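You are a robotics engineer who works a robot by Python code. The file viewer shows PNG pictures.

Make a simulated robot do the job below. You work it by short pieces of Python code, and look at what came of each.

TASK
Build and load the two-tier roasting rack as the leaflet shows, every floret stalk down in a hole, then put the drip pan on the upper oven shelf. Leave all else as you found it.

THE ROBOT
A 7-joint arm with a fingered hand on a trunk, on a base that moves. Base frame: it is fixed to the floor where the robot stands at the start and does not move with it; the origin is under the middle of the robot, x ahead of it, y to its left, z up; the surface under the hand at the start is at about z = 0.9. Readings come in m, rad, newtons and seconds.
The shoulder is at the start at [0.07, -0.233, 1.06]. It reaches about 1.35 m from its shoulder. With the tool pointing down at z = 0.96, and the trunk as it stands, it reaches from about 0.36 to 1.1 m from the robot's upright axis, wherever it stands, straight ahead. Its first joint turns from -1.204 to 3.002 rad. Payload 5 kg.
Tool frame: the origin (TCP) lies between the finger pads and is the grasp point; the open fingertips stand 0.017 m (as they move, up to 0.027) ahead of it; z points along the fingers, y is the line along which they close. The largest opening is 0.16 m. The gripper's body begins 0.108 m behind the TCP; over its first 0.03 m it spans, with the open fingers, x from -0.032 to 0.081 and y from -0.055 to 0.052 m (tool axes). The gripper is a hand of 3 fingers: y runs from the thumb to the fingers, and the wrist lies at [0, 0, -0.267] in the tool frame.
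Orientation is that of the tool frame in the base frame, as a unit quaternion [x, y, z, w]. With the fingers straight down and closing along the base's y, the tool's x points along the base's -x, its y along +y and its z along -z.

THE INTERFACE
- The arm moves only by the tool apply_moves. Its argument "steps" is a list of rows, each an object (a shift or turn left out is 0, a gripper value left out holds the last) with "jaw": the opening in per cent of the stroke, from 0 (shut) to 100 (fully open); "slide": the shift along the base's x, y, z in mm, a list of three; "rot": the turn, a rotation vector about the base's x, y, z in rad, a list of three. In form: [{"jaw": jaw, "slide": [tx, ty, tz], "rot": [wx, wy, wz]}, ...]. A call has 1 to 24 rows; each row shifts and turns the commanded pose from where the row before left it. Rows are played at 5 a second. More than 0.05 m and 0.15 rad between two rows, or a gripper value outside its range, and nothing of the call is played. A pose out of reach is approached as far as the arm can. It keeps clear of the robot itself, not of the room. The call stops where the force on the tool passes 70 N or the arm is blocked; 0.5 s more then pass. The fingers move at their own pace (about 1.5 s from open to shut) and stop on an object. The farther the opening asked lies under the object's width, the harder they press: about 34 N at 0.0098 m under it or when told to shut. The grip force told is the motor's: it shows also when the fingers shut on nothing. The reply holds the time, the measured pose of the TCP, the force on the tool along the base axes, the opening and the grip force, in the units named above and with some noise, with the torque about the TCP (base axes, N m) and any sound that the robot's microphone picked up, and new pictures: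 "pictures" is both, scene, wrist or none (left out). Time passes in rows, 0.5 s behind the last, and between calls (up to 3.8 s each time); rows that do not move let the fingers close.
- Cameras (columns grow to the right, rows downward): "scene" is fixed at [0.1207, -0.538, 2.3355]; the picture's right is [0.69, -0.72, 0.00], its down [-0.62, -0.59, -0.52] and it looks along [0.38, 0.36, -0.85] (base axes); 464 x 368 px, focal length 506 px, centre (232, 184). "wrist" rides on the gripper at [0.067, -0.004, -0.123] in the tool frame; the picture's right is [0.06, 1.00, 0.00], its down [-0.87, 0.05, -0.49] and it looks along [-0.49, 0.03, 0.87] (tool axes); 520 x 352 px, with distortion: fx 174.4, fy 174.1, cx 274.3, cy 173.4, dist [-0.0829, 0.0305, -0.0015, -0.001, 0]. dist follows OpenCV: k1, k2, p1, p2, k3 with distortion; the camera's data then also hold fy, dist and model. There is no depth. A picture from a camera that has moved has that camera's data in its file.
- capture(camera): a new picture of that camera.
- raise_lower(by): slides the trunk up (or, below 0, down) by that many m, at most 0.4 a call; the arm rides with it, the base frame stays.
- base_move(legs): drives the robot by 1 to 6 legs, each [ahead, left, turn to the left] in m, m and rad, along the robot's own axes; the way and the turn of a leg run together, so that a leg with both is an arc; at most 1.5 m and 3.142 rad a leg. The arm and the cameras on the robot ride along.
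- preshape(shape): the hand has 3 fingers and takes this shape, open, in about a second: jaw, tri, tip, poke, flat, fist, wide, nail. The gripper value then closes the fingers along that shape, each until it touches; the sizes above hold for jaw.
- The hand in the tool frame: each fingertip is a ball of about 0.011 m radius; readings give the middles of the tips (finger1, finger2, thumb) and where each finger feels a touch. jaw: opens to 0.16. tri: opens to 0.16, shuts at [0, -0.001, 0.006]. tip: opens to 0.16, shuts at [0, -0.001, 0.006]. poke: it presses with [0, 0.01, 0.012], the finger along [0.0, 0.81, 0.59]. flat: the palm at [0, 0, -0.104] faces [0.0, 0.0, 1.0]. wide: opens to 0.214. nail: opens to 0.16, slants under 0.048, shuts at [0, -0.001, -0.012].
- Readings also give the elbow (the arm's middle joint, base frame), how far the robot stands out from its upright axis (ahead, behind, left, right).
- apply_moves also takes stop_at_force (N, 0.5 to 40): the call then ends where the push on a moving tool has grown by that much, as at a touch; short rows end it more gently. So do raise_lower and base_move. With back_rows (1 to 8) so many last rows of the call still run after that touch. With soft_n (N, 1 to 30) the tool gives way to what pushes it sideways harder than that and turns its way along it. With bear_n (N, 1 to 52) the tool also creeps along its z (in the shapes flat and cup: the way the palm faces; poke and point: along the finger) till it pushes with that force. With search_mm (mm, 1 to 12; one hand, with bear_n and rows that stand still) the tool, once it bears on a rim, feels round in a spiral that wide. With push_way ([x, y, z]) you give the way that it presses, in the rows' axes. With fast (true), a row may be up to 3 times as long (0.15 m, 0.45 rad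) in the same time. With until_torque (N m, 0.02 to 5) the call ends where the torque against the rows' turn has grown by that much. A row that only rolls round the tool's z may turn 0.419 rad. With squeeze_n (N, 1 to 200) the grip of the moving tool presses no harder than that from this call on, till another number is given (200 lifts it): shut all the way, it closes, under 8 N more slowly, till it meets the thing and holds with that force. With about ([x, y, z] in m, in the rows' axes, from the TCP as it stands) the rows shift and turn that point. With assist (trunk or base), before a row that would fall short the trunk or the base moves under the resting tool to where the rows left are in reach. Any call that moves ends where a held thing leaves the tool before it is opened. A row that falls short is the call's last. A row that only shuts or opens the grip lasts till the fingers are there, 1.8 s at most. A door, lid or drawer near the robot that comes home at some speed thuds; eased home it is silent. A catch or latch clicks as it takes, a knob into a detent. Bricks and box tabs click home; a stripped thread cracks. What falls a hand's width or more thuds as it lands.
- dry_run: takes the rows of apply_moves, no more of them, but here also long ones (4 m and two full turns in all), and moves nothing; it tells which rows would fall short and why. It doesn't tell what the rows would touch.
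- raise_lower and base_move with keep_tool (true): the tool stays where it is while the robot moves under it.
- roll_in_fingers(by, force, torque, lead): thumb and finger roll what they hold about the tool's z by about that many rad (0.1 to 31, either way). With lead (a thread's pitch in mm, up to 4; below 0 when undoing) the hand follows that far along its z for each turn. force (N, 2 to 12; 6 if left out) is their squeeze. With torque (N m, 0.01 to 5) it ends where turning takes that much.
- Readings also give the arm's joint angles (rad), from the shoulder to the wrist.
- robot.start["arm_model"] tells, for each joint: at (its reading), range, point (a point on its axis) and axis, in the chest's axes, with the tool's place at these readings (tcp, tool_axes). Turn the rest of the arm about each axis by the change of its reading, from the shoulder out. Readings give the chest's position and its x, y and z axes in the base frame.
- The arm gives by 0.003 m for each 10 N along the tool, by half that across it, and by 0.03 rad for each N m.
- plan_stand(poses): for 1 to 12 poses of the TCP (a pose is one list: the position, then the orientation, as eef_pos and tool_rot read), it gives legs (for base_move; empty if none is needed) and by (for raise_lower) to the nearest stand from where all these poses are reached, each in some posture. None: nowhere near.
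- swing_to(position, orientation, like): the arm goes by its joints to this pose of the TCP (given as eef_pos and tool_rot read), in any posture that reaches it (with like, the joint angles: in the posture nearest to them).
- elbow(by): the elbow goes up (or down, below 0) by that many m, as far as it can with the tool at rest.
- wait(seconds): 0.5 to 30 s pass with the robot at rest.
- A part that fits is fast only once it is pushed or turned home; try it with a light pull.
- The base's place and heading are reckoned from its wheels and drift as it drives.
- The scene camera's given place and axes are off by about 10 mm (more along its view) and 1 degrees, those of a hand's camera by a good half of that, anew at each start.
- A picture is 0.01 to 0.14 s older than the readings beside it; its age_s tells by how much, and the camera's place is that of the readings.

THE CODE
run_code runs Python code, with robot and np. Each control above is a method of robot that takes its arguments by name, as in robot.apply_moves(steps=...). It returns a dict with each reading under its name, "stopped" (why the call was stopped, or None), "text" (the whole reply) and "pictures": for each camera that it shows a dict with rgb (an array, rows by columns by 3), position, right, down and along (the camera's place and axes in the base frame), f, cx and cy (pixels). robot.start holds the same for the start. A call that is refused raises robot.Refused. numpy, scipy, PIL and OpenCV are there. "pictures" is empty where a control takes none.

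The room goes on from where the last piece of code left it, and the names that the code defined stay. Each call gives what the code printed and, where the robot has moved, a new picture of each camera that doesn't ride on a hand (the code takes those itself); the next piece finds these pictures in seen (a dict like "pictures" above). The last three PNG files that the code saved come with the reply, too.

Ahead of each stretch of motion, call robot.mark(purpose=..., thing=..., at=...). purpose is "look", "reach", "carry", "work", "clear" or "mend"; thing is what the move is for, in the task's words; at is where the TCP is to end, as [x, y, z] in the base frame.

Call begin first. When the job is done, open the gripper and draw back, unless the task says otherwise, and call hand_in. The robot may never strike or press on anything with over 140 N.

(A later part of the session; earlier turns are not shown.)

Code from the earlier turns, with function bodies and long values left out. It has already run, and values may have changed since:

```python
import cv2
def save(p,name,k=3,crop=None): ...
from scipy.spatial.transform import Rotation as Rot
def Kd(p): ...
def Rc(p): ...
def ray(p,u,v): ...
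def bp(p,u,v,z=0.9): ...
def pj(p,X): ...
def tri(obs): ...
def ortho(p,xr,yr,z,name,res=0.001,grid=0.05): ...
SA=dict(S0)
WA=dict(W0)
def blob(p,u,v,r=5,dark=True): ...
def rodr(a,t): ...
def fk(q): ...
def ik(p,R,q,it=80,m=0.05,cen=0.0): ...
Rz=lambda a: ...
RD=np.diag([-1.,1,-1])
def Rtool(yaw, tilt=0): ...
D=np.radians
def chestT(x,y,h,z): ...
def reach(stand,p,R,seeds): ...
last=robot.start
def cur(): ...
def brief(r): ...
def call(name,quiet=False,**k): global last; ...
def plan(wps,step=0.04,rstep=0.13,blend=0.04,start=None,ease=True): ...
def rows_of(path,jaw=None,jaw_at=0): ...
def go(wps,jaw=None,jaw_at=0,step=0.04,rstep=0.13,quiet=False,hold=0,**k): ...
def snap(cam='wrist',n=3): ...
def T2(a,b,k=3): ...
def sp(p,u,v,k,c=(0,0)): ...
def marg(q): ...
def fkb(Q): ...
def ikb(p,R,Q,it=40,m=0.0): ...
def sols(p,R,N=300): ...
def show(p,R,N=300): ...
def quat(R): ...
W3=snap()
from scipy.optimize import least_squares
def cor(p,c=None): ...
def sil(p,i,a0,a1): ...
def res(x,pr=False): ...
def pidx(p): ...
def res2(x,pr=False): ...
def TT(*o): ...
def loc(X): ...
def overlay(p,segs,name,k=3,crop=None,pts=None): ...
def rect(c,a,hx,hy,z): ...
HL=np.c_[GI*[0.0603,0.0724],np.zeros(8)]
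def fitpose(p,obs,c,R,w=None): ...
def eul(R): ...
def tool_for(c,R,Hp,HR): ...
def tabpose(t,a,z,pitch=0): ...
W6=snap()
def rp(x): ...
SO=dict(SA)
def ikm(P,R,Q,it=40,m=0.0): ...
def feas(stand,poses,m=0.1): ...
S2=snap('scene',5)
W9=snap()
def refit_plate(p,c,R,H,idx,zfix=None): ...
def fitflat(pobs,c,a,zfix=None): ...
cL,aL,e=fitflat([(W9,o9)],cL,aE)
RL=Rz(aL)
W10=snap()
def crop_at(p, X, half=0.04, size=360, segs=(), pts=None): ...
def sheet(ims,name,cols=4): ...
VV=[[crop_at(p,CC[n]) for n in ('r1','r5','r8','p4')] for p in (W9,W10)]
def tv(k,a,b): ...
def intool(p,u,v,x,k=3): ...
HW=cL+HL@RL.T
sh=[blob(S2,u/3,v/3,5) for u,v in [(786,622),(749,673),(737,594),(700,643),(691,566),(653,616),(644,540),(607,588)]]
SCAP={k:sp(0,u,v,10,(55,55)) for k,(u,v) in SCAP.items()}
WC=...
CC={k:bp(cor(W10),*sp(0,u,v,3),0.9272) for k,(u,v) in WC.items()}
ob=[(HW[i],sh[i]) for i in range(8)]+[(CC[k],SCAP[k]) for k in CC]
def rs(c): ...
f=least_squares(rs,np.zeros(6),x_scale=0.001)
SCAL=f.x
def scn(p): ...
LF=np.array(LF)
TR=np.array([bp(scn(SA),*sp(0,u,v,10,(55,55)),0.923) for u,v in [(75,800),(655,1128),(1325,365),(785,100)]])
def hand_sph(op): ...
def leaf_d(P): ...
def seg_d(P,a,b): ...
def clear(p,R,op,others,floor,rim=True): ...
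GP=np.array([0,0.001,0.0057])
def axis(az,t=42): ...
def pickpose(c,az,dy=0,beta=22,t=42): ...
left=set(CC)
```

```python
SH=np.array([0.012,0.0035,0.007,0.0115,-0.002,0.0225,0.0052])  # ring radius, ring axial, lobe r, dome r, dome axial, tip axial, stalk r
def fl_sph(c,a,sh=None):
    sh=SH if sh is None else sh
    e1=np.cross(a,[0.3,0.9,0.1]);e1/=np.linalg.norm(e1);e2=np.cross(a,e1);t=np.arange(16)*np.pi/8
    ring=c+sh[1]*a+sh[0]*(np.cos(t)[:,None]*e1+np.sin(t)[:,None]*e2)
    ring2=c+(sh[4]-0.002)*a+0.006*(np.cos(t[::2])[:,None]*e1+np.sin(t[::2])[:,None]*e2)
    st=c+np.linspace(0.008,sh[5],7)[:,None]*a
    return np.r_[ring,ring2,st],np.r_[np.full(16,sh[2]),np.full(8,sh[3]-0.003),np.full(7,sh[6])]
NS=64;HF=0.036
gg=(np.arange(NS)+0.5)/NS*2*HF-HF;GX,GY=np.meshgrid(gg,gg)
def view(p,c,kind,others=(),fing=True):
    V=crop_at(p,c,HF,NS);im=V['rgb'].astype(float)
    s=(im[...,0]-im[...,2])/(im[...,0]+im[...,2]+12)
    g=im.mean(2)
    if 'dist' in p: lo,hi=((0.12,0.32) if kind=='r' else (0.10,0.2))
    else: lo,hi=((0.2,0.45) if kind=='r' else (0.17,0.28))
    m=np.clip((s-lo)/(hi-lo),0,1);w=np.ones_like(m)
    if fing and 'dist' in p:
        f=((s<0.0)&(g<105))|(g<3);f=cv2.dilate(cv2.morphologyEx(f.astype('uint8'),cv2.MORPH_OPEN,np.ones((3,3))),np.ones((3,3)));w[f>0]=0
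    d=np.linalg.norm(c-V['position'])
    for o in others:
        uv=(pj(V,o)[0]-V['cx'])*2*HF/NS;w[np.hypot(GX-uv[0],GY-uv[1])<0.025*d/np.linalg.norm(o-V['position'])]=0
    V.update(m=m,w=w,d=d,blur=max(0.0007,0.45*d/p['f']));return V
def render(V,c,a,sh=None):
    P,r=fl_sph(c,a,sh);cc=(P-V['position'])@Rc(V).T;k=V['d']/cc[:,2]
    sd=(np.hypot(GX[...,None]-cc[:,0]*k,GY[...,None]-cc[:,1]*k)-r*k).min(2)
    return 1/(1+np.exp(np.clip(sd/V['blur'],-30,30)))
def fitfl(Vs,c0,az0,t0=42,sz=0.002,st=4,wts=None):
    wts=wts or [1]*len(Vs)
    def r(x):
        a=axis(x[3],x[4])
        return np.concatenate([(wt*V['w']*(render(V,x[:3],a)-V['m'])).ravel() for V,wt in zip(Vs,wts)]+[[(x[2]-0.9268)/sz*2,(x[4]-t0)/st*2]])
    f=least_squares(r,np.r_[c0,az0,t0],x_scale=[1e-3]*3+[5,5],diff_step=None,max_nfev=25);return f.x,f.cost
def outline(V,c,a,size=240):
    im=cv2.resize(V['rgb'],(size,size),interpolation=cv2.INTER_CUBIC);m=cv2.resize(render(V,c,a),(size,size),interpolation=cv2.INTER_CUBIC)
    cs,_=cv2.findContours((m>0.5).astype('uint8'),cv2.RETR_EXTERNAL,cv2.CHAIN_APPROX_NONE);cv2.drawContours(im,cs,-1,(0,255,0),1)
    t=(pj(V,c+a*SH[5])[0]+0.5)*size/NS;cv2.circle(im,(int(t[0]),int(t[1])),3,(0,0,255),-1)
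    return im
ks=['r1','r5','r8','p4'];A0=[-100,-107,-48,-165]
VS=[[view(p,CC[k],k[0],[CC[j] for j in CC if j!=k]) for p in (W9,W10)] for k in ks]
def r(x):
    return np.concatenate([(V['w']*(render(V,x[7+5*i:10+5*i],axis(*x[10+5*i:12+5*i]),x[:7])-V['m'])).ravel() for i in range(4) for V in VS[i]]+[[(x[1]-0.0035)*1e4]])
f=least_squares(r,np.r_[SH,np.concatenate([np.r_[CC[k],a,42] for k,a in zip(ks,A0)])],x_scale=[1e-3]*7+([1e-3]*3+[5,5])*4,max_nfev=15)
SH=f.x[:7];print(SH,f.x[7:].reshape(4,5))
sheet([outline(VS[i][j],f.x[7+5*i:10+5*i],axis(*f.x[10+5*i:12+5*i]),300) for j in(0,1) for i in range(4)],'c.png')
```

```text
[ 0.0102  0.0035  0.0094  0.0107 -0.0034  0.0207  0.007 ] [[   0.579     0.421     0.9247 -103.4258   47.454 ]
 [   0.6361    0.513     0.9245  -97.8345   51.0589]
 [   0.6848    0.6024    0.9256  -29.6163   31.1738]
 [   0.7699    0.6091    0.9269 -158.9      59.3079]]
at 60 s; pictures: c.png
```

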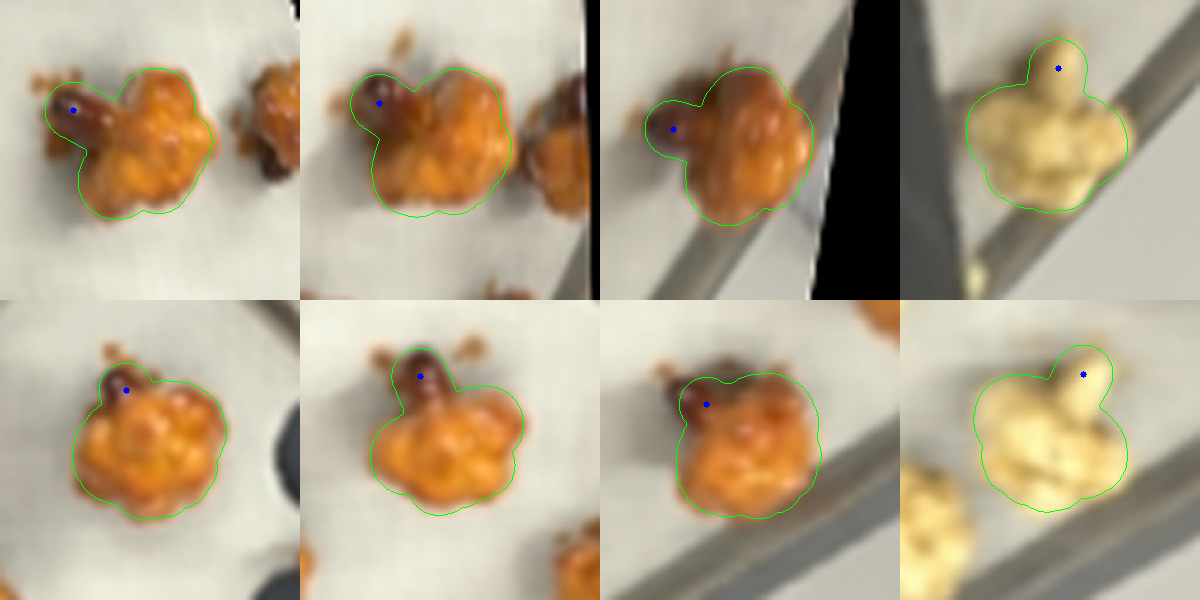

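```python
SH=np.array([0.0105,0.0035,0.0084,0.0103,-0.003,0.021,0.006])
def view(p,c,kind,others=(),fing=True):
    V=crop_at(p,c,HF,NS);im=V['rgb'].astype(float)
    s=(im[...,0]-im[...,2])/(im[...,0]+im[...,2]+12)
    g=im.mean(2)
    if 'dist' in p: lo,hi=((0.14,0.42) if kind=='r' else (0.11,0.23))
    else: lo,hi=((0.22,0.5) if kind=='r' else (0.17,0.3))
    m=np.clip((s-lo)/(hi-lo),0,1);w=np.ones_like(m)
    if kind=='r' and 'dist' in p: m=np.maximum(m,np.clip((s-0.1)/0.1,0,1)*np.clip((85-g)/20,0,1))
    if fing and 'dist' in p:
        f=((s<0.02)&(g<105))|(g<3);f=cv2.dilate(cv2.morphologyEx(f.astype('uint8'),cv2.MORPH_OPEN,np.ones((3,3))),np.ones((3,3)));w[f>0]=0
    d=np.linalg.norm(c-V['position'])
    for o in others:
        uv=(pj(V,o)[0]-V['cx'])*2*HF/NS;w[np.hypot(GX-uv[0],GY-uv[1])<0.024*d/np.linalg.norm(o-V['position'])]=0
    V.update(m=m,w=w,d=d,blur=max(0.0007,0.45*d/p['f']));return V
def fitfl(Vs,c0,az0,t0=47,sz=0.002,st=4,wts=None):
    wts=wts or [1]*len(Vs)
    def r(x):
        a=axis(x[3],x[4])
        return np.concatenate([(wt*V['w']*(render(V,x[:3],a)-V['m'])).ravel() for V,wt in zip(Vs,wts)]+[[(x[2]-0.9255)/sz*2,(x[4]-t0)/st*2]])
    f=least_squares(r,np.r_[c0,az0,t0],x_scale=[1e-3]*3+[5,5],max_nfev=20);return f.x,f.cost
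SAc=scn(SA);FP={};ims=[]
for k in sorted(CC):
    Vs=[view(p,CC[k],k[0],[CC[j] for j in CC if j!=k]) for p in (W9,W10,SAc)]
    rs_=sorted([fitfl(Vs,CC[k],a,wts=[1,1,0.6]) for a in (-150,-90,-30,30,90,150)],key=lambda t:t[1])
    x=rs_[0][0];x[3]=(x[3]+180)%360-180;FP[k]=x;print(k,x,[(int(t[0][3]),round(t[1],1)) for t in rs_[:4]])
    ims+=[outline(V,x[:3],axis(x[3],x[4]),170) for V in Vs]
sheet(ims,'c.png',9)
```

```text
p1 [  0.7282   0.437    0.9251 140.0924  48.3024] [(140, np.float64(33.2)), (88, np.float64(63.3)), (1, np.float64(64.0)), (1, np.float64(64.0))]
p2 [ 0.7862  0.4506  0.9257 40.1741 47.2507] [(40, np.float64(26.1)), (40, np.float64(26.1)), (40, np.float64(26.1)), (40, np.float64(26.1))]
p3 [ 0.7693  0.5335  0.9248  3.3633 46.9319] [(3, np.float64(33.7)), (3, np.float64(33.7)), (3, np.float64(33.7)), (74, np.float64(40.6))]
p4 [   0.77      0.6094    0.9268 -163.5182   50.7722] [(-163, np.float64(69.9)), (173, np.float64(72.0)), (-11, np.float64(89.5)), (-11, np.float64(89.5))]
p5 [ 0.8277  0.6225  0.9236 23.8424 47.3691] [(23, np.float64(74.7)), (23, np.float64(74.7)), (23, np.float64(74.7)), (108, np.float64(99.3))]
p6 [  0.8404   0.5517   0.9259 -29.2442  47.1822] [(-29, np.float64(22.3)), (-29, np.float64(22.3)), (-2, np.float64(25.1)), (69, np.float64(26.8))]
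r1 [   0.5789    0.4209    0.9253 -102.0844   47.4815] [(-102, np.float64(74.1)), (-102, np.float64(74.1)), (147, np.float64(122.5)), (77, np.float64(132.7))]
r2 [ 0.5526  0.4863  0.9246 16.866  46.7361] [(16, np.float64(43.2)), (16, np.float64(43.2)), (140, np.float64(47.4)), (-219, np.float64(47.4))]
r3 [   0.5533    0.5709    0.9253 -158.4754   46.8289] [(-158, np.float64(11.4)), (-7, np.float64(15.1)), (-7, np.float64(15.1)), (-7, np.float64(15.1))]
r4 [ 0.6437  0.4207  0.9252 51.622  48.6049] [(51, np.float64(39.8)), (51, np.float64(39.8)), (51, np.float64(39.8)), (113, np.float64(57.6))]
r5 [  0.636    0.5128   0.9252 -99.4713  47.8909] [(-99, np.float64(77.1)), (-99, np.float64(77.1)), (137, np.float64(117.8)), (137, np.float64(117.8))]
r6 [   0.6273    0.583     0.9244 -174.7609   46.0721] [(-174, np.float64(55.8)), (129, np.float64(68.9)), (129, np.float64(68.9)), (34, np.float64(73.9))]
r7 [ 0.7016  0.5108  0.9256 71.823  47.6415] [(71, np.float64(33.4)), (71, np.float64(33.4)), (63, np.float64(33.5)), (61, np.float64(33.5))]
r8 [  0.6848   0.6024   0.9254 -56.7732  46.8045] [(-56, np.float64(61.1)), (-57, np.float64(61.1)), (121, np.float64(74.4)), (126, np.float64(74.6))]
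at 60 s; pictures: c.png
```

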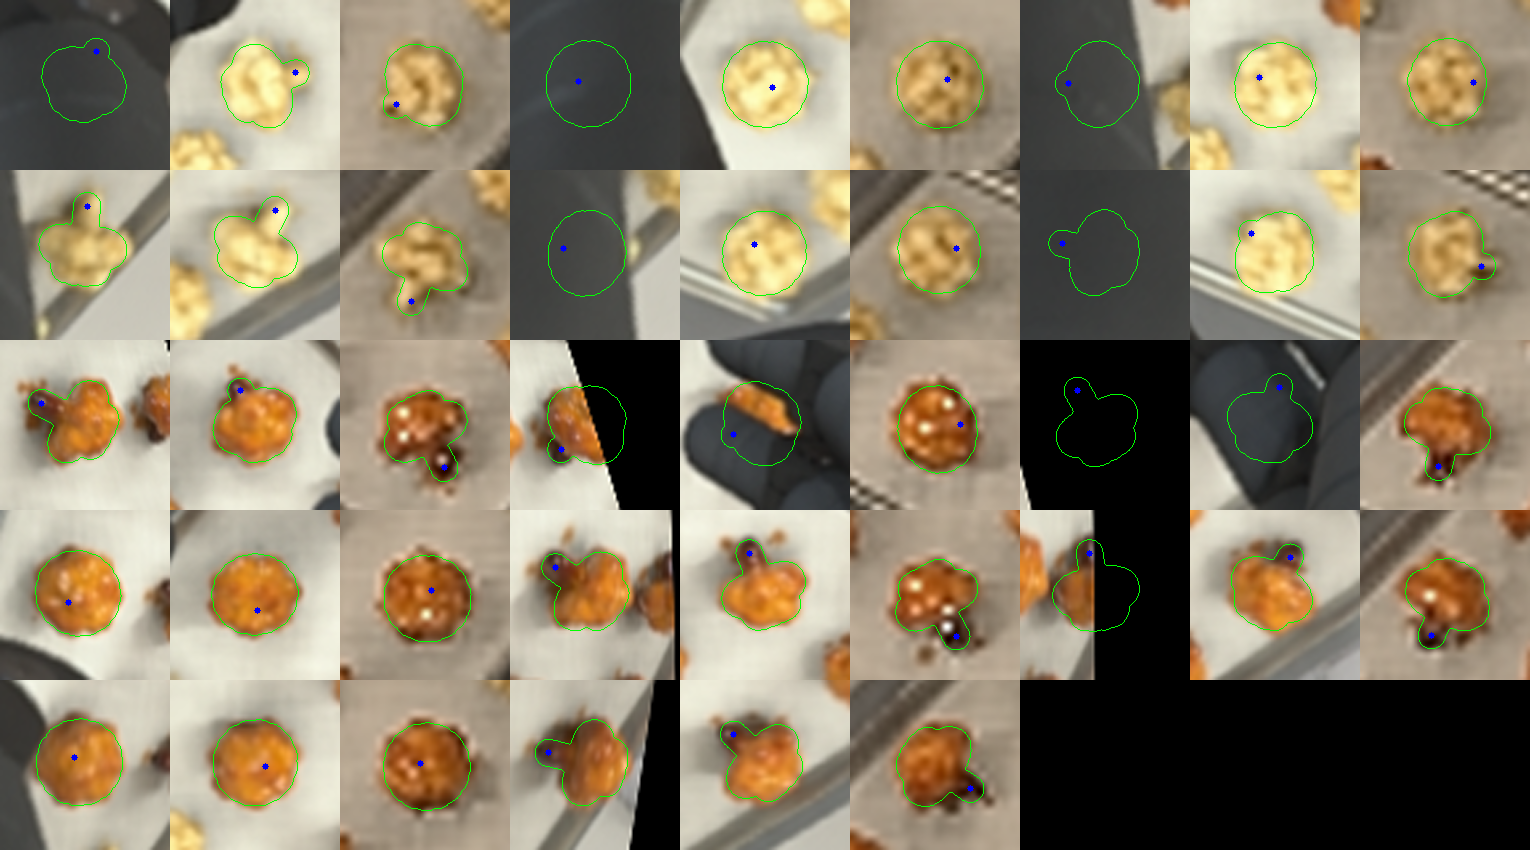

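```python
def pickpose(x,dy=0,beta=22,ax=0.0005):
    R=Rtool(D(x[3]+180+dy),-D(beta));return x[:3]+ax*axis(x[3],x[4])-R@GP,R
def bestpick(k,left,op=0.048):
    b=[]
    for dy in range(-30,31,6):
        for beta in (22,15):
            c=clear(*pickpose(FP[k],dy,beta),op,[FP[j][:3] for j in left if j!=k],0.905)
            b.append((min(c['nb'],c['rim'],c['leaf']-10,5)-abs(dy)*0.08-(22-beta)*0.1,dy,beta,c))
    return max(b,key=lambda t:t[0])
L=set(FP)
for k in sorted(L):print(k,bestpick(k,L))
print()
for kind in 'rp':
    while any(k[0]==kind for k in L):
        k,b=max(((k,bestpick(k,L)) for k in L if k[0]==kind),key=lambda t:t[1][0]);print(k,b);L.remove(k)
```

```text
p1 (-0.14, 18, 15, {'floor': 5, 'leaf': 63, 'nb': 2, 'rim': 3})
p2 (-0.62, 24, 15, {'floor': 6, 'leaf': 56, 'nb': 6, 'rim': 2})
p3 (4.52, 6, 22, {'floor': 3, 'leaf': 143, 'nb': 5, 'rim': 54})
p4 (-4.92, -24, 22, {'floor': 5, 'leaf': 199, 'nb': 2, 'rim': -3})
p5 (-4.4, 30, 22, {'floor': 2, 'leaf': 178, 'nb': -1, 'rim': -2})
p6 (4.52, 6, 22, {'floor': 4, 'leaf': 166, 'nb': 8, 'rim': 19})
r1 (-2.66, -12, 15, {'floor': 5, 'leaf': 152, 'nb': -1, 'rim': 6})
r2 (2.0, 0, 22, {'floor': 3, 'leaf': 218, 'nb': 2, 'rim': 14})
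r3 (-7.4, -30, 22, {'floor': 3, 'leaf': 253, 'nb': 8, 'rim': -5})
r4 (-1.6600000000000001, 12, 15, {'floor': 5, 'leaf': 96, 'nb': 0, 'rim': 1})
r5 (1.6, 30, 22, {'floor': 3, 'leaf': 220, 'nb': 4, 'rim': 63})
r6 (-5.96, -12, 22, {'floor': 2, 'leaf': 222, 'nb': -4, 'rim': -5})
r7 (0.86, -18, 15, {'floor': 5, 'leaf': 132, 'nb': 3, 'rim': 64})
r8 (-5.4399999999999995, -18, 22, {'floor': 3, 'leaf': 279, 'nb': -4, 'rim': 5})

r2 (2.0, 0, 22, {'floor': 3, 'leaf': 218, 'nb': 2, 'rim': 14})
r1 (3.08, -24, 22, {'floor': 3, 'leaf': 147, 'nb': 5, 'rim': 9})
r4 (2.6, 30, 22, {'floor': 3, 'leaf': 89, 'nb': 16, 'rim': 5})
r5 (1.6, 30, 22, {'floor': 3, 'leaf': 220, 'nb': 4, 'rim': 63})
r7 (5.0, 0, 22, {'floor': 4, 'leaf': 132, 'nb': 8, 'rim': 65})
r8 (-5.4399999999999995, -18, 22, {'floor': 3, 'leaf': 279, 'nb': -4, 'rim': 5})
r6 (-5.96, -12, 22, {'floor': 2, 'leaf': 222, 'nb': 43, 'rim': -5})
r3 (-7.4, -30, 22, {'floor': 3, 'leaf': 253, 'nb': 143, 'rim': -5})
p3 (4.52, 6, 22, {'floor': 3, 'leaf': 143, 'nb': 5, 'rim': 54})
p6 (5.0, 0, 22, {'floor': 4, 'leaf': 170, 'nb': 13, 'rim': 16})
p1 (-0.14, 18, 15, {'floor': 5, 'leaf': 63, 'nb': 2, 'rim': 3})
p2 (0.9, 30, 15, {'floor': 6, 'leaf': 55, 'nb': 117, 'rim': 4})
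p5 (-4.4, 30, 22, {'floor': 2, 'leaf': 178, 'nb': 10, 'rim': -2})
p4 (-4.92, -24, 22, {'floor': 5, 'leaf': 199, 'nb': 1000, 'rim': -3})
at 60 s; pictures: none, as the robot has not moved
```

```python
LEFT=set(FP);TRAYV=[W9,W10]
def yawof(R): 
    y=R[:,1];return np.arctan2(y[1],y[0])-np.pi/2
def turnpath(p0,R0,p1,R1,q7=None,lift=None,n=None):
    # waypoints that turn the way joint 7 allows
    y0,y1=yawof(R0),yawof(R1);d=(y1-y0+np.pi)%(2*np.pi)-np.pi
    if q7 is not None:
        c=np.array(last['chest position']);Rb=np.array(last['chest axes']).T
        best=None
        for dd in (d,d-2*np.pi*np.sign(d)):
            qs=np.array(last['joint angles'],float);qs[6]=np.clip(q7-dd,-2.9,2.9)
            q,e=ikm((Rb.T@(p1-c))[None],(Rb.T@R1)[None],qs[None],30,0.03)
            if e[0]<2e-3 and abs(q[0,6]-(q7-dd))<1.6: best=dd;break
        if best is None: print('WARNING no turn found')
        else: d=best
    A0=Rz(-y0)@R0;A1=Rz(-y1)@R1;rv=Rot.from_matrix(A1@A0.T).as_rotvec();n=n or 8;out=[]
    for s in np.arange(1,n+1)/n:
        p=p0*(1-s)+p1*s
        if lift: p=p+[0,0,max(0,lift-max(p0[2],p1[2]))*np.sin(np.pi*s)**0.7+0*s] if s<1 else p
        out.append((p,Rz(y0+d*s)@Rot.from_rotvec(rv*s).as_matrix()@A0))
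    return out
def dry(wps):
    d=robot.dry_run(steps=rows_of(plan(wps,0.09,0.3,ease=False))[:24]);return d['text'].split('\nfingertips')[0]
def approach(k,dy,beta,back=0.045,op=0.048,lift=None,pre=()):
    p,R=pickpose(FP[k],dy,beta);pp=p-R[:,2]*back
    p0,R0=cur()
    if pre: p0,R0=pre[-1]
    wps=list(pre)+turnpath(p0,R0,pp+[0,0,0.012],R,last['joint angles'][6],lift)+[(pp,R)]
    t=dry(wps)
    if 'every row is in reach' not in t: print(t);return None
    robot.mark(purpose='reach',thing=('glazed' if k[0]=='r' else 'plain')+' floret',at=[float(v) for v in p])
    go(wps,jaw=op/0.16*100,jaw_at=len(pre),step=0.045,rstep=0.14)
    W=snap();TRAYV.append(W);return W
def refine(k,W,show=True):
    oth=[FP[j][:3] for j in LEFT if j!=k]
    Vs=[view(p,FP[k][:3],k[0],oth) for p in (W,W10,W9,SAc)]
    x,c=fitfl(Vs,FP[k][:3],FP[k][3],wts=[1.5,0.7,0.5,0.4]);print(k,FP[k],'->',x,round(c,1));FP[k]=x
    return [outline(V,x[:3],axis(x[3],x[4]),260) for V in Vs]
W=approach('r2',0,22)
ims=refine('r2',W);sheet(ims,'c.png');save(W,'w.png',2)
```

```text
t 65.0 pos [0.5354, 0.4859, 0.9708] F [0.4, 0.4, -1.0] M [0.01, -0.01, -0.02] open 0.0497 grip 0.1 q [ 1.64  0.41 -2.2   2.21 -1.07 -0.67 -1.51] stopped None
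  > joints allow a turn about the tool's z of: [4.538, -1.571]
r2 [ 0.5526  0.4863  0.9246 16.866  46.7361] -> [ 0.5549  0.4904  0.9231 16.879  46.6944] 81.6
at 65 s; pictures: scene, c.png, w.png
```

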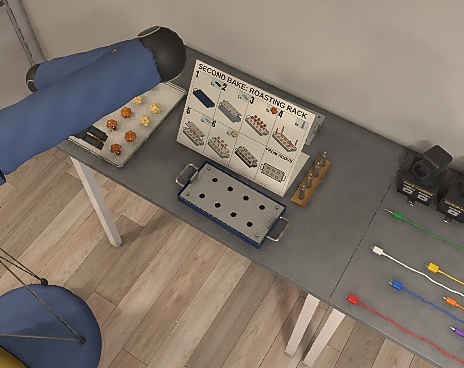

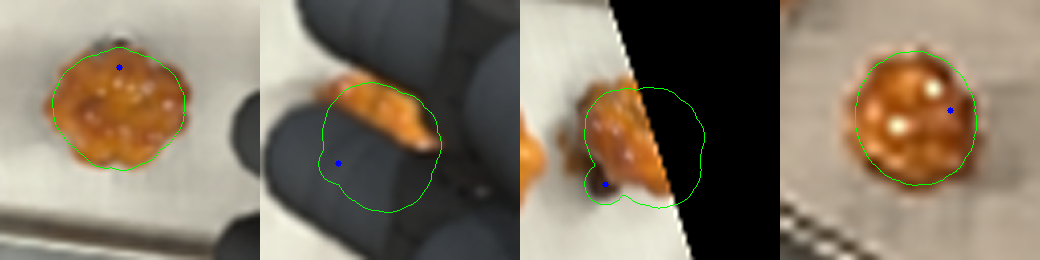

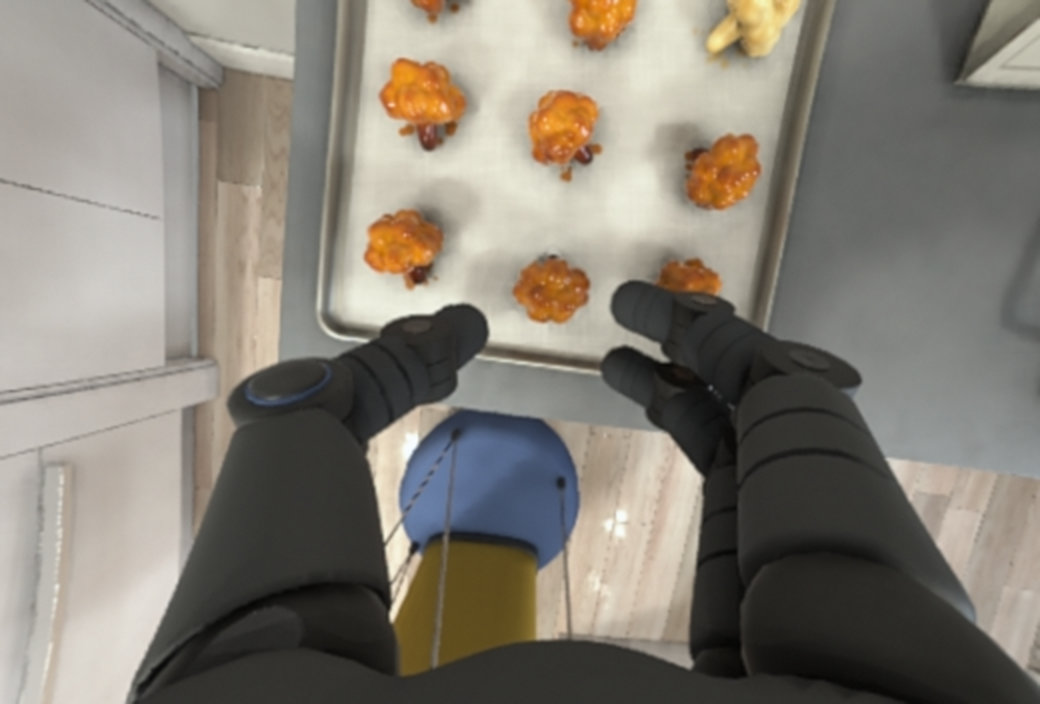

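```python
W11=W;ims=[]
for k in ('r3','r4','r5','r6'):
    oth=[FP[j][:3] for j in LEFT if j!=k]
    Vs=[view(p,FP[k][:3],k[0],oth) for p in (W11,W10,W9,SAc)]
    x,c=fitfl(Vs,FP[k][:3],FP[k][3],wts=[1.2,1,0.4,0.4],sz=0.005,st=10);print(k,FP[k],x);FP[k]=x
    ims+=[outline(V,x[:3],axis(x[3],x[4]),300) for V in Vs]
sheet(ims,'c.png')
print(TT((W11,2,568,174),(W10,3,899,613)), TT((W11,2,595,149),(W10,3,860,618)))
for z in (0.912,0.916,0.92,0.924):
    a=bp(cor(W11),*sp(0,326,334,2),z);b=bp(cor(W10),*sp(0,1085,735,3),z);c=bp(cor(W10),*sp(0,866,289,3),z);d=bp(cor(W9),*sp(0,874,160,2),z)
    print(z,c,d,'left rim',[ (Rz(D(11.5)).T@bp(cor(p),*sp(0,u,v,k),z))[1].round(4) for p,u,v,k in [(W11,326,200,2),(W11,337,20,2),(W10,1000,795,3),(W10,850,897,3)]],'right',[ (Rz(D(11.5)).T@bp(cor(p),*sp(0,u,v,k),z))[1].round(4) for p,u,v,k in [(W11,803,150,2),(W10,770,388,3),(W9,830,245,2)]])
```

```text
r3 [   0.5533    0.5709    0.9253 -158.4754   46.8289] [   0.5559    0.5732    0.9252 -152.3677   50.6074]
r4 [ 0.6437  0.4207  0.9252 51.622  48.6049] [ 0.6467  0.4232  0.9211 50.5906 49.9505]
r5 [  0.636    0.5128   0.9252 -99.4713  47.8909] [  0.6385   0.5166   0.9213 -99.2727  49.467 ]
r6 [   0.6273    0.583     0.9244 -174.7609   46.0721] [   0.628     0.5845    0.9251 -174.7575   41.2223]
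(array([0.6223, 0.5039, 0.9033]), [array([-0.1,  1.6]), array([-0.6,  0.9])]) (array([0.6415, 0.4942, 0.9022]), [array([-0.1,  1.6]), array([-0.5,  0.8])])
0.912 [0.543  0.3584 0.912 ] [0.5403 0.3617 0.912 ] left rim [np.float64(0.5004), np.float64(0.5017), np.float64(0.5073), np.float64(0.5025)] right [np.float64(0.2388), np.float64(0.2396), np.float64(0.2411)]
0.916 [0.5435 0.3584 0.916 ] [0.5412 0.3582 0.916 ] left rim [np.float64(0.4979), np.float64(0.4992), np.float64(0.5029), np.float64(0.4981)] right [np.float64(0.2416), np.float64(0.2397), np.float64(0.2377)]
0.92 [0.5439 0.3585 0.92  ] [0.542  0.3548 0.92  ] left rim [np.float64(0.4954), np.float64(0.4967), np.float64(0.4985), np.float64(0.4938)] right [np.float64(0.2444), np.float64(0.2397), np.float64(0.2342)]
0.924 [0.5444 0.3585 0.924 ] [0.5429 0.3514 0.924 ] left rim [np.float64(0.4929), np.float64(0.4942), np.float64(0.4941), np.float64(0.4895)] right [np.float64(0.2471), np.float64(0.2397), np.float64(0.2308)]
at 65 s; pictures: c.png
```

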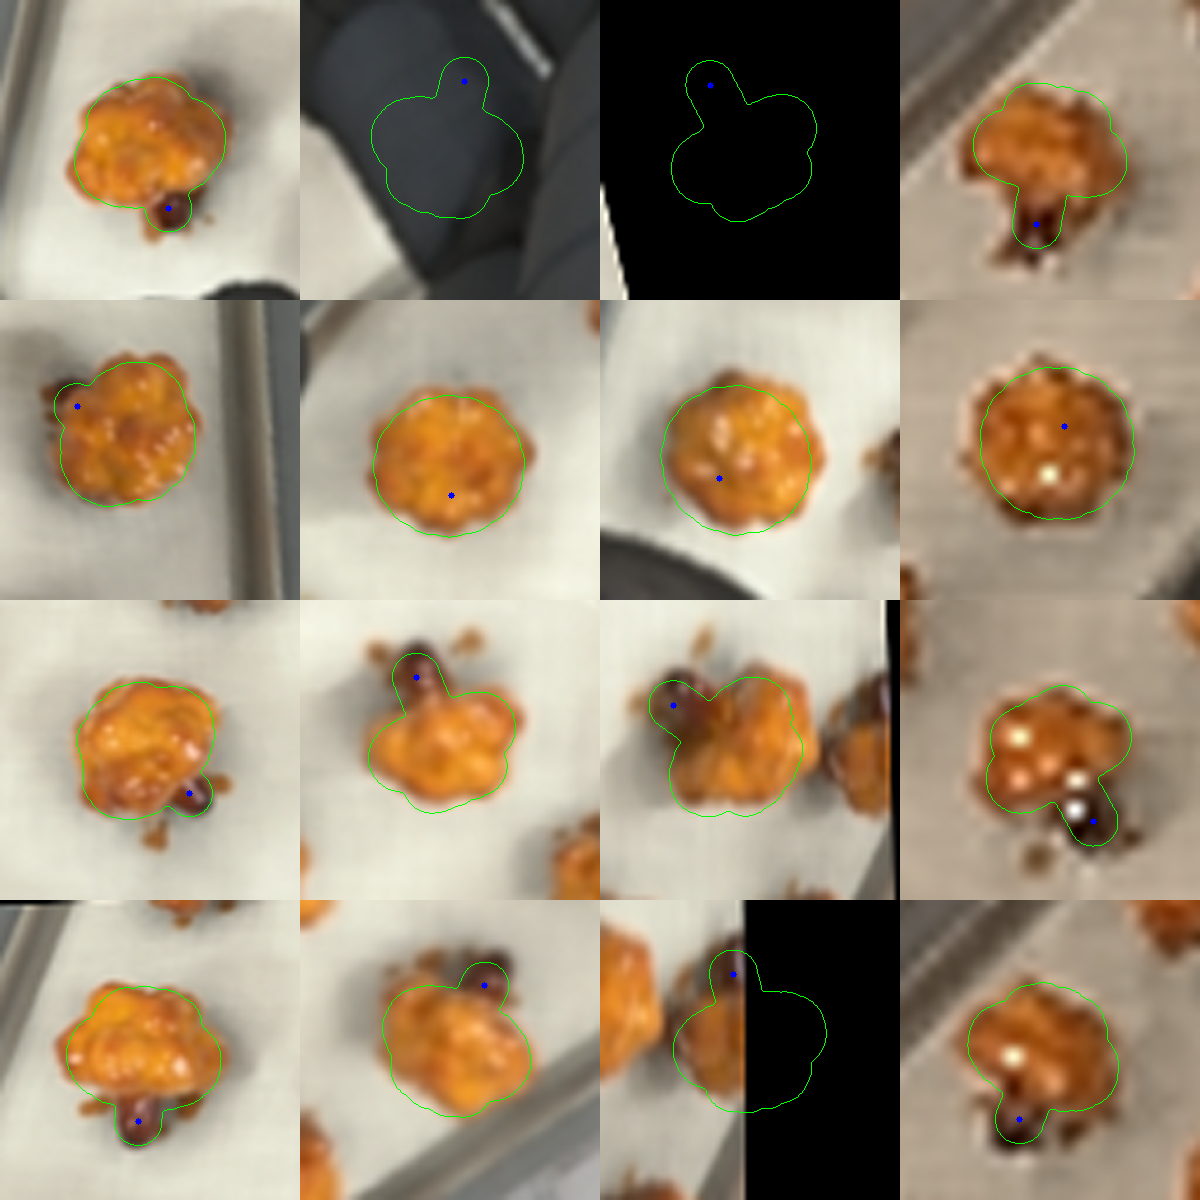

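```python
TRZ=0.903
TR=np.array([bp(scn(SA),*sp(0,u,v,10,(55,55)),0.918) for u,v in [(75,800),(655,1128),(1325,365),(785,100)]])
def grasp(k,dy,beta,sq=8):
    p,R=pickpose(FP[k],dy,beta)
    go([(p,R)],step=0.018,quiet=True)
    e=p-cur()[0]
    r=call('apply_moves',steps=[{'slide':[float(v) for v in e*1000*(np.linalg.norm(e)>0.0012)],'jaw':0},{'jaw':0}],squeeze_n=sq)
    return p,R
def inhand(k,W,c0,a0,show=None):
    # single view; prior keeps the cap between the fingertips
    oth=[FP[j][:3] for j in LEFT if j!=k]+list(PLACED.values())
    V=view(W,W['tcp']+W['R']@c0,k[0],oth)
    def un(x):
        a=np.array([x[3],x[4],np.sqrt(max(0.01,1-x[3]**2-x[4]**2))]);return x[:3],a/np.linalg.norm(a)
    def r(x):
        c,a=un(x)
        return np.r_[(V['w']*(render(V,W['tcp']+W['R']@c,W['R']@a)-V['m'])).ravel(),(c-c0)/np.array([0.002,0.003,0.001])*2,(a-a0)[:2]/0.15*2]
    f=least_squares(r,np.r_[c0,a0[:2]],x_scale=[1e-3]*3+[0.05]*2,max_nfev=25);c,a=un(f.x)
    print('in hand: cap',c,'axis',a,'tip',c+a*SH[5],'gamma',np.degrees(np.arctan2(a[0],a[2])).round(1),'was',c0,a0)
    return c,a,outline(V,W['tcp']+W['R']@c,W['R']@a,360)
PLACED={}
k='r2';p,R=grasp(k,0,22)
Wa=snap()
c0=Wa['R'].T@(FP[k][:3]-Wa['tcp']);a0=Wa['R'].T@axis(*FP[k][3:])
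robot.mark(purpose='carry',thing='glazed floret',at=[float(v) for v in HW[0]+[0,0,0.025]])
go([(cur()[0]+[0,0,0.05],None)],step=0.025)
Wb=snap();print(last['fingertips'])
_,_,i1=inhand(k,Wa,c0,a0);cH,aH,i2=inhand(k,Wb,c0,a0);sheet([i1,i2],'c.png',2);save(Wb,'w.png',6,(200,100,350,230))
```

```text
t 67.2 pos [0.5524, 0.4912, 0.9276] F [0.1, -2.3, 7.8] M [-0.28, 0.0, -0.01] open 0.0366 grip 0.8 q [ 1.58  0.41 -2.21  2.12 -1.   -0.7  -1.62] stopped None
  > touch: [[0.0107, 0.02, 0.0079], [-0.0206, 0.0315, 0.0185], [-0.0023, -0.018, 0.0076]]
  > joints allow a turn about the tool's z of: [4.712, -1.396]
t 68.5 pos [0.5528, 0.4912, 0.975] F [-0.7, -0.1, -0.8] M [0.01, 0.0, 0.0] open 0.0307 grip 5.4 q [ 1.66  0.42 -2.18  2.19 -1.06 -0.64 -1.55] stopped None
  > touch: [[0.0107, 0.0175, 0.0073], [-0.0097, 0.0197, 0.0079], [-0.0003, -0.0148, 0.006]]
  > joints allow a turn about the tool's z of: [4.538, -1.571]
[[0.0156, 0.0252, 0.0059], [-0.0147, 0.0283, 0.0045], [-0.0001, -0.0246, 0.0052]]
in hand: cap [-0.0001  0.0021  0.0043] axis [0.4004 0.0361 0.9156] tip [0.0083 0.0029 0.0235] gamma 23.6 was [0.0003 0.0015 0.005 ] [ 0.4167 -0.0045  0.909 ]
in hand: cap [-0.0022  0.0034  0.0048] axis [ 0.4889 -0.0526  0.8707] tip [0.008  0.0023 0.0231] gamma 29.3 was [0.0003 0.0015 0.005 ] [ 0.4167 -0.0045  0.909 ]
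at 68 s; pictures: scene, c.png, w.png
```

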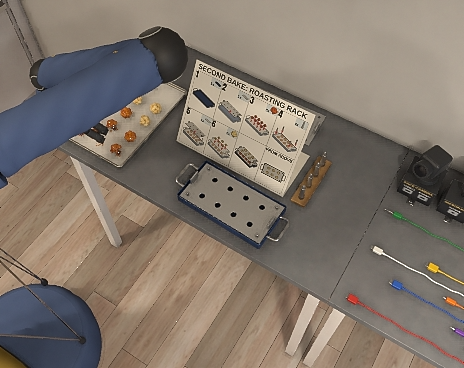

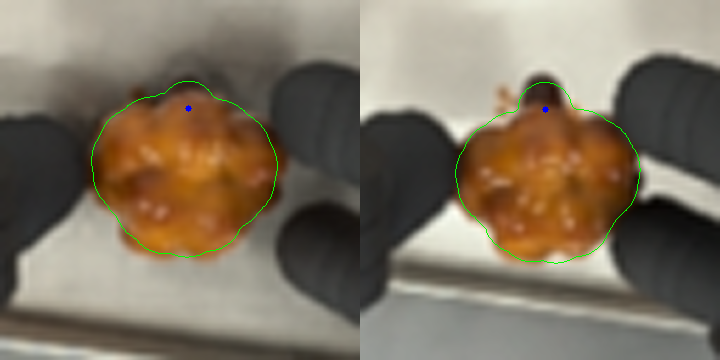

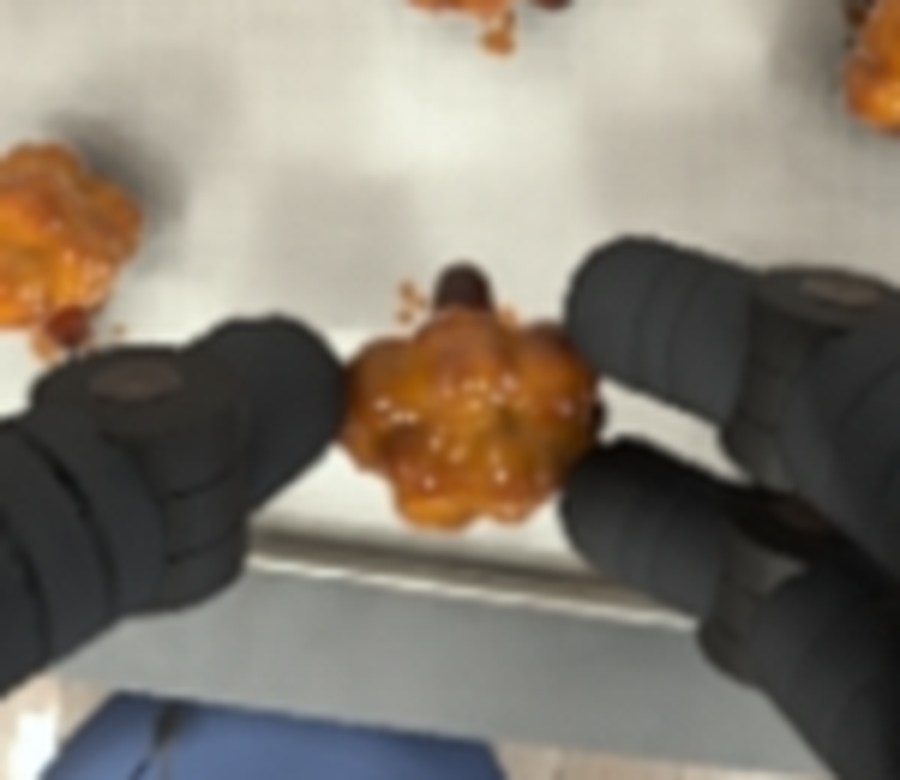

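```python
TRZ=0.9065
SH=np.array([0.0108,0.0035,0.0084,0.0103,-0.003,0.023,0.0044])
def fl_sph(c,a,sh=None):
    sh=SH if sh is None else sh
    e1=np.cross(a,[0.3,0.9,0.1]);e1/=np.linalg.norm(e1);e2=np.cross(a,e1);t=np.arange(16)*np.pi/8
    ring=c+sh[1]*a+sh[0]*(np.cos(t)[:,None]*e1+np.sin(t)[:,None]*e2)
    ring2=c+(sh[4]-0.002)*a+0.006*(np.cos(t[::2])[:,None]*e1+np.sin(t[::2])[:,None]*e2)
    st=c+np.linspace(0.008,sh[5],7)[:,None]*a
    return np.r_[ring,ring2,st],np.r_[np.full(16,sh[2]),np.full(8,sh[3]-0.003),np.linspace(0.0065,sh[6],7)]
cH,aH,i2=inhand(k,Wb,c0,a0)
def placeR(aH,yaw):
    ax=np.cross(aH,[0,0,1.]);s=np.linalg.norm(ax);Q=Rot.from_rotvec(ax/s*np.arctan2(s,aH[2])).as_matrix()
    return Rz(D(yaw))@RD@Q
def placepose(h,cH,aH,yaw,capz):
    R=placeR(aH,yaw);return h+[0,0,capz]-R@cH,R
def lowcap(cH,R):
    T=np.array(last['fingertips']);return max(0.012,0.011+0.0015-((T-cH)@R.T)[:,2].min())
def carry(k,h,yaw,hov=0.042,zc=1.0):
    p,R=placepose(h,cH,aH,yaw,hov);p0,R0=cur()
    top=max(zc,p[2]+0.025)
    wps=turnpath(p0,R0,np.array([p[0],p[1],top]),R,last['joint angles'][6],top+0.015)+[(p,R)]
    t=dry(wps)
    if 'every row is in reach' not in t: print(t);return None
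    robot.mark(purpose='carry',thing=('glazed' if k[0]=='r' else 'plain')+' floret',at=[float(v) for v in p-[0,0,hov-0.02]])
    go(wps,step=0.045,rstep=0.14);return snap()
LEFT.discard(k)
Wc=carry(k,HW[6],100)
cH2,aH2,i3=inhand(k,Wc,cH,aH);sheet([i2,i3],'c.png',2)
overlay(Wc,[[HW[6],HW[6]+[0,0,0.04]]],'w.png',3,pts=list(HW)+[Wc['tcp']+Wc['R']@(cH2+aH2*SH[5])])
```

```text
in hand: cap [-0.0023  0.0035  0.0048] axis [ 0.533  -0.0683  0.8433] tip [0.0099 0.0019 0.0242] gamma 32.3 was [0.0003 0.0015 0.005 ] [ 0.4167 -0.0045  0.909 ]
t 72.4 pos [0.7246, 0.0842, 0.9735] F [-0.2, 0.0, 0.6] M [0.02, 0.04, 0.06] open 0.0289 grip 5.0 q [ 1.54  1.14 -2.03  1.48 -0.92  0.58 -1.14] stopped None
  > touch: [[0.0102, 0.0173, 0.0076], [-0.0109, 0.0199, 0.0089], [-0.0003, -0.0143, 0.0069]]
  > joints allow a turn about the tool's z of: [4.189, -1.92]
in hand: cap [-0.0037  0.0061  0.0048] axis [ 0.5765 -0.1108  0.8096] tip [0.0096 0.0035 0.0234] gamma 35.5 was [-0.0023  0.0035  0.0048] [ 0.533  -0.0683  0.8433]
at 72 s; pictures: scene, c.png, w.png
```

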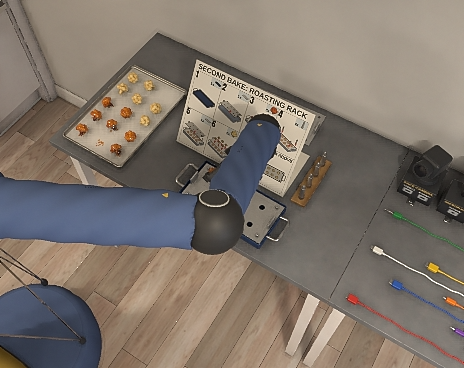

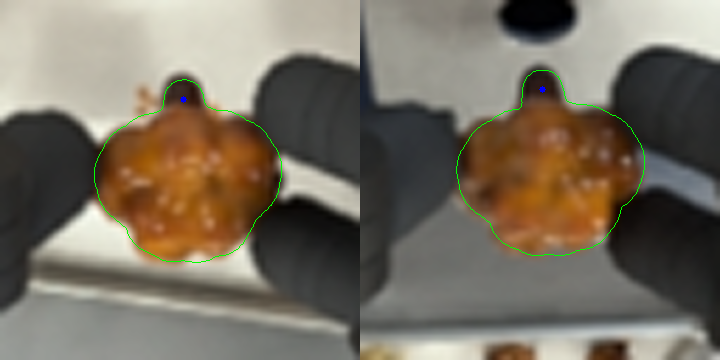

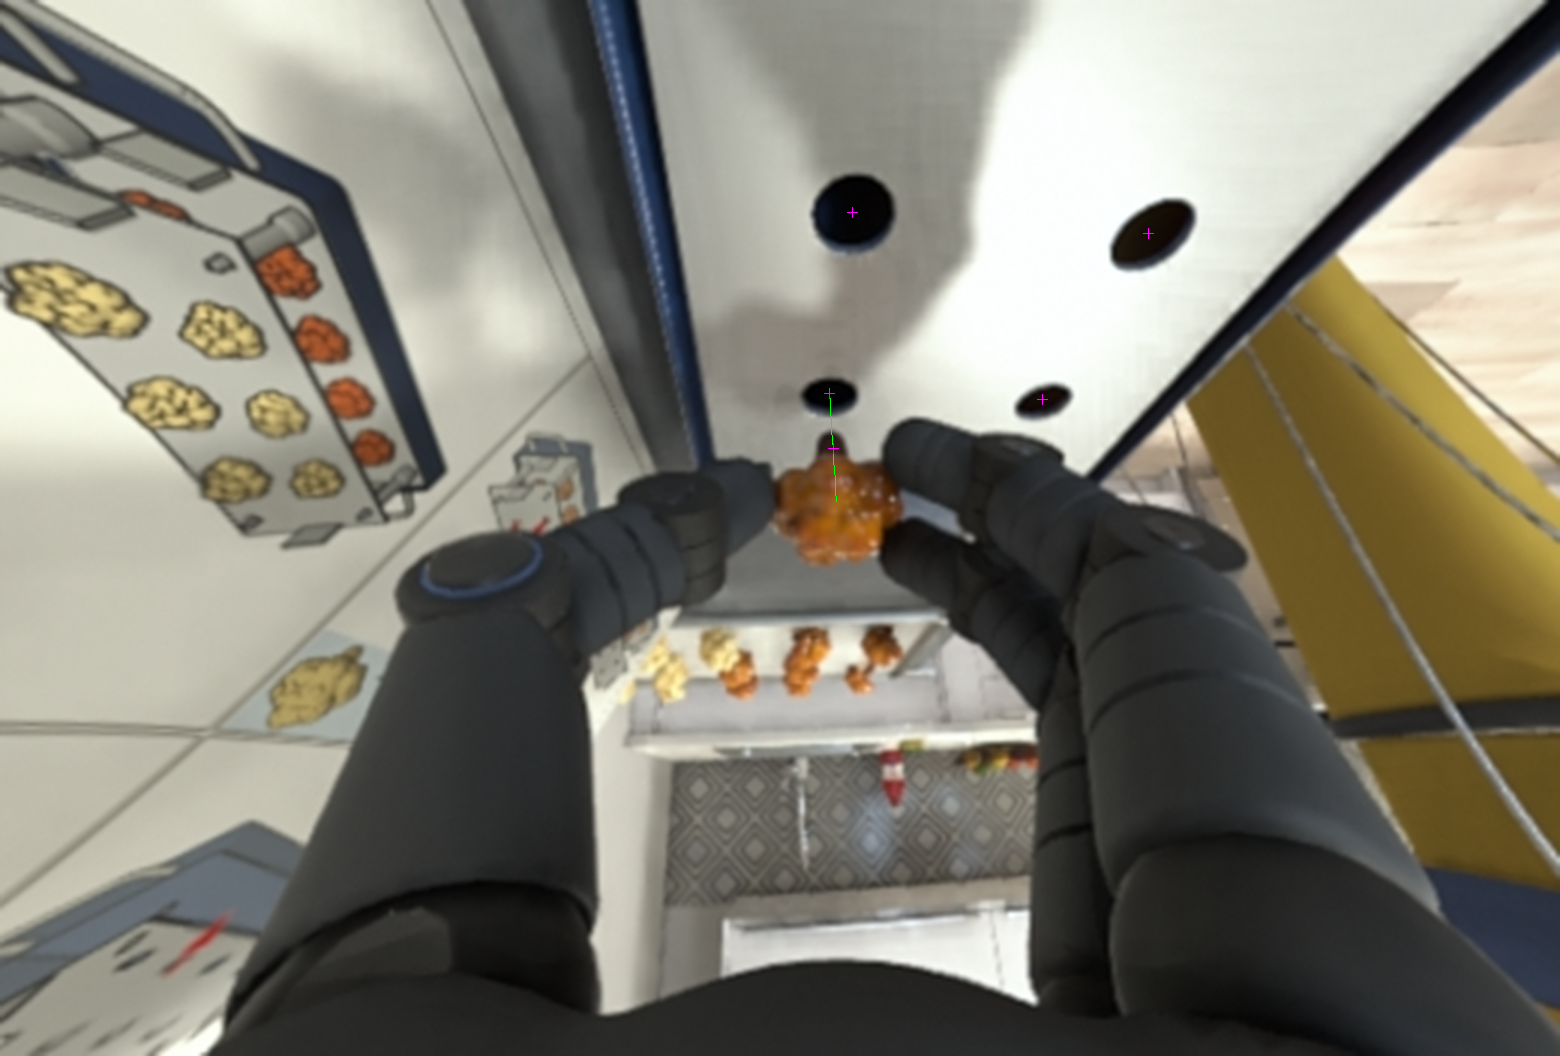

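```python
def insert(h,cH,aH,R=None):
    p0,R0=cur();R=R0 if R is None else R
    cz=lowcap(cH,R);ref=cH+aH*0.019
    p=h-R@ref;p[2]=h[2]+cz-(R@cH)[2]
    pm=p.copy();pm[2]=min(p0[2],h[2]+0.034-(R@cH)[2])
    r=go([(pm,R),(p,R)],step=0.006,stop_at_force=5)
    print('cap over plate',cz,'target',p)
    return r
cH,aH=cH2,aH2
insert(HW[6],cH,aH)
Wd=snap();overlay(Wd,[],'w.png',6,(200,90,350,230),pts=list(HW))
```

```text
t 74.1 pos [0.7241, 0.0832, 0.9545] F [0.3, -0.3, -0.4] M [0.0, 0.04, 0.01] open 0.029 grip 6.5 q [ 1.51  1.13 -2.03  1.46 -0.9   0.57 -1.14] stopped stopped in row 5: the force on the tool changed by as much as was asked; the commanded pose now lies on the row's line, as far along as the tool got
  > touch: [[0.0108, 0.0186, 0.0085], [-0.0107, 0.0187, 0.0087], [0.0, -0.0149, 0.0078]]
  > joints allow a turn about the tool's z of: [4.363, -1.92]
  > stopped in row 5: the force on the tool changed by as much as was asked; the commanded pose now lies on the row's line, as far along as the tool got
cap over plate 0.02220822502548087 target [0.725  0.0836 0.9515]
at 74 s; pictures: scene, w.png
```

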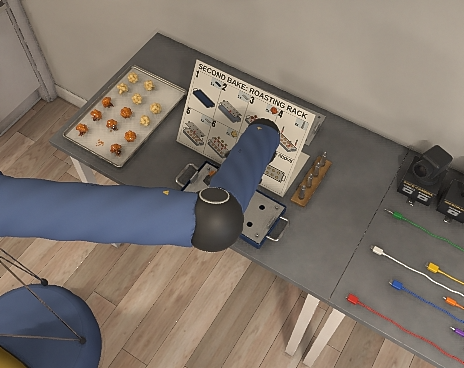

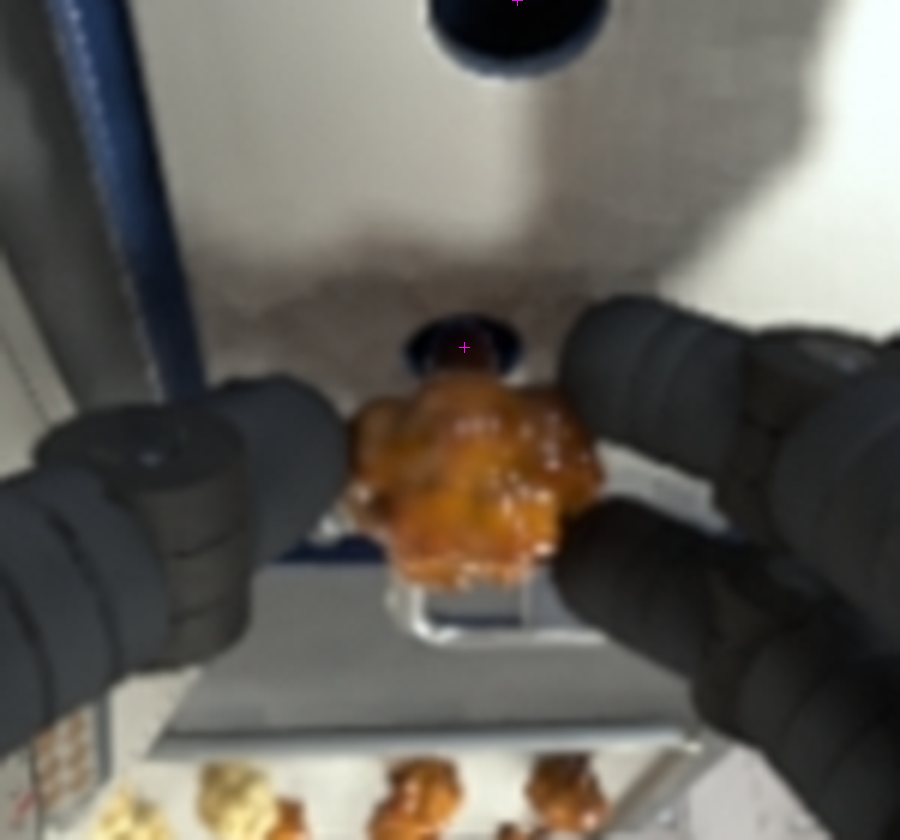

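```python
r=call('apply_moves',steps=[{'slide':[0.5,0,-2]},{'slide':[0,0,-2]},{'slide':[0,0,0]},{'slide':[0,0,0]}])
Wd=snap();overlay(Wd,[],'w.png',6,(200,90,350,230),pts=list(HW))
```

```text
t 74.9 pos [0.723, 0.0838, 0.9542] F [-2.3, 1.3, 9.4] M [-0.11, 0.22, -0.03] open 0.0296 grip 7.8 q [ 1.51  1.13 -2.03  1.45 -0.9   0.58 -1.14] stopped None
  > mean force: [-1.27, 0.61, 8.26]
  > touch: [[0.0178, 0.0208, 0.0143], [-0.0114, 0.019, 0.0094], [0.0009, -0.0144, 0.0069]]
  > joints allow a turn about the tool's z of: [4.363, -1.92]
at 75 s; pictures: scene, w.png
```

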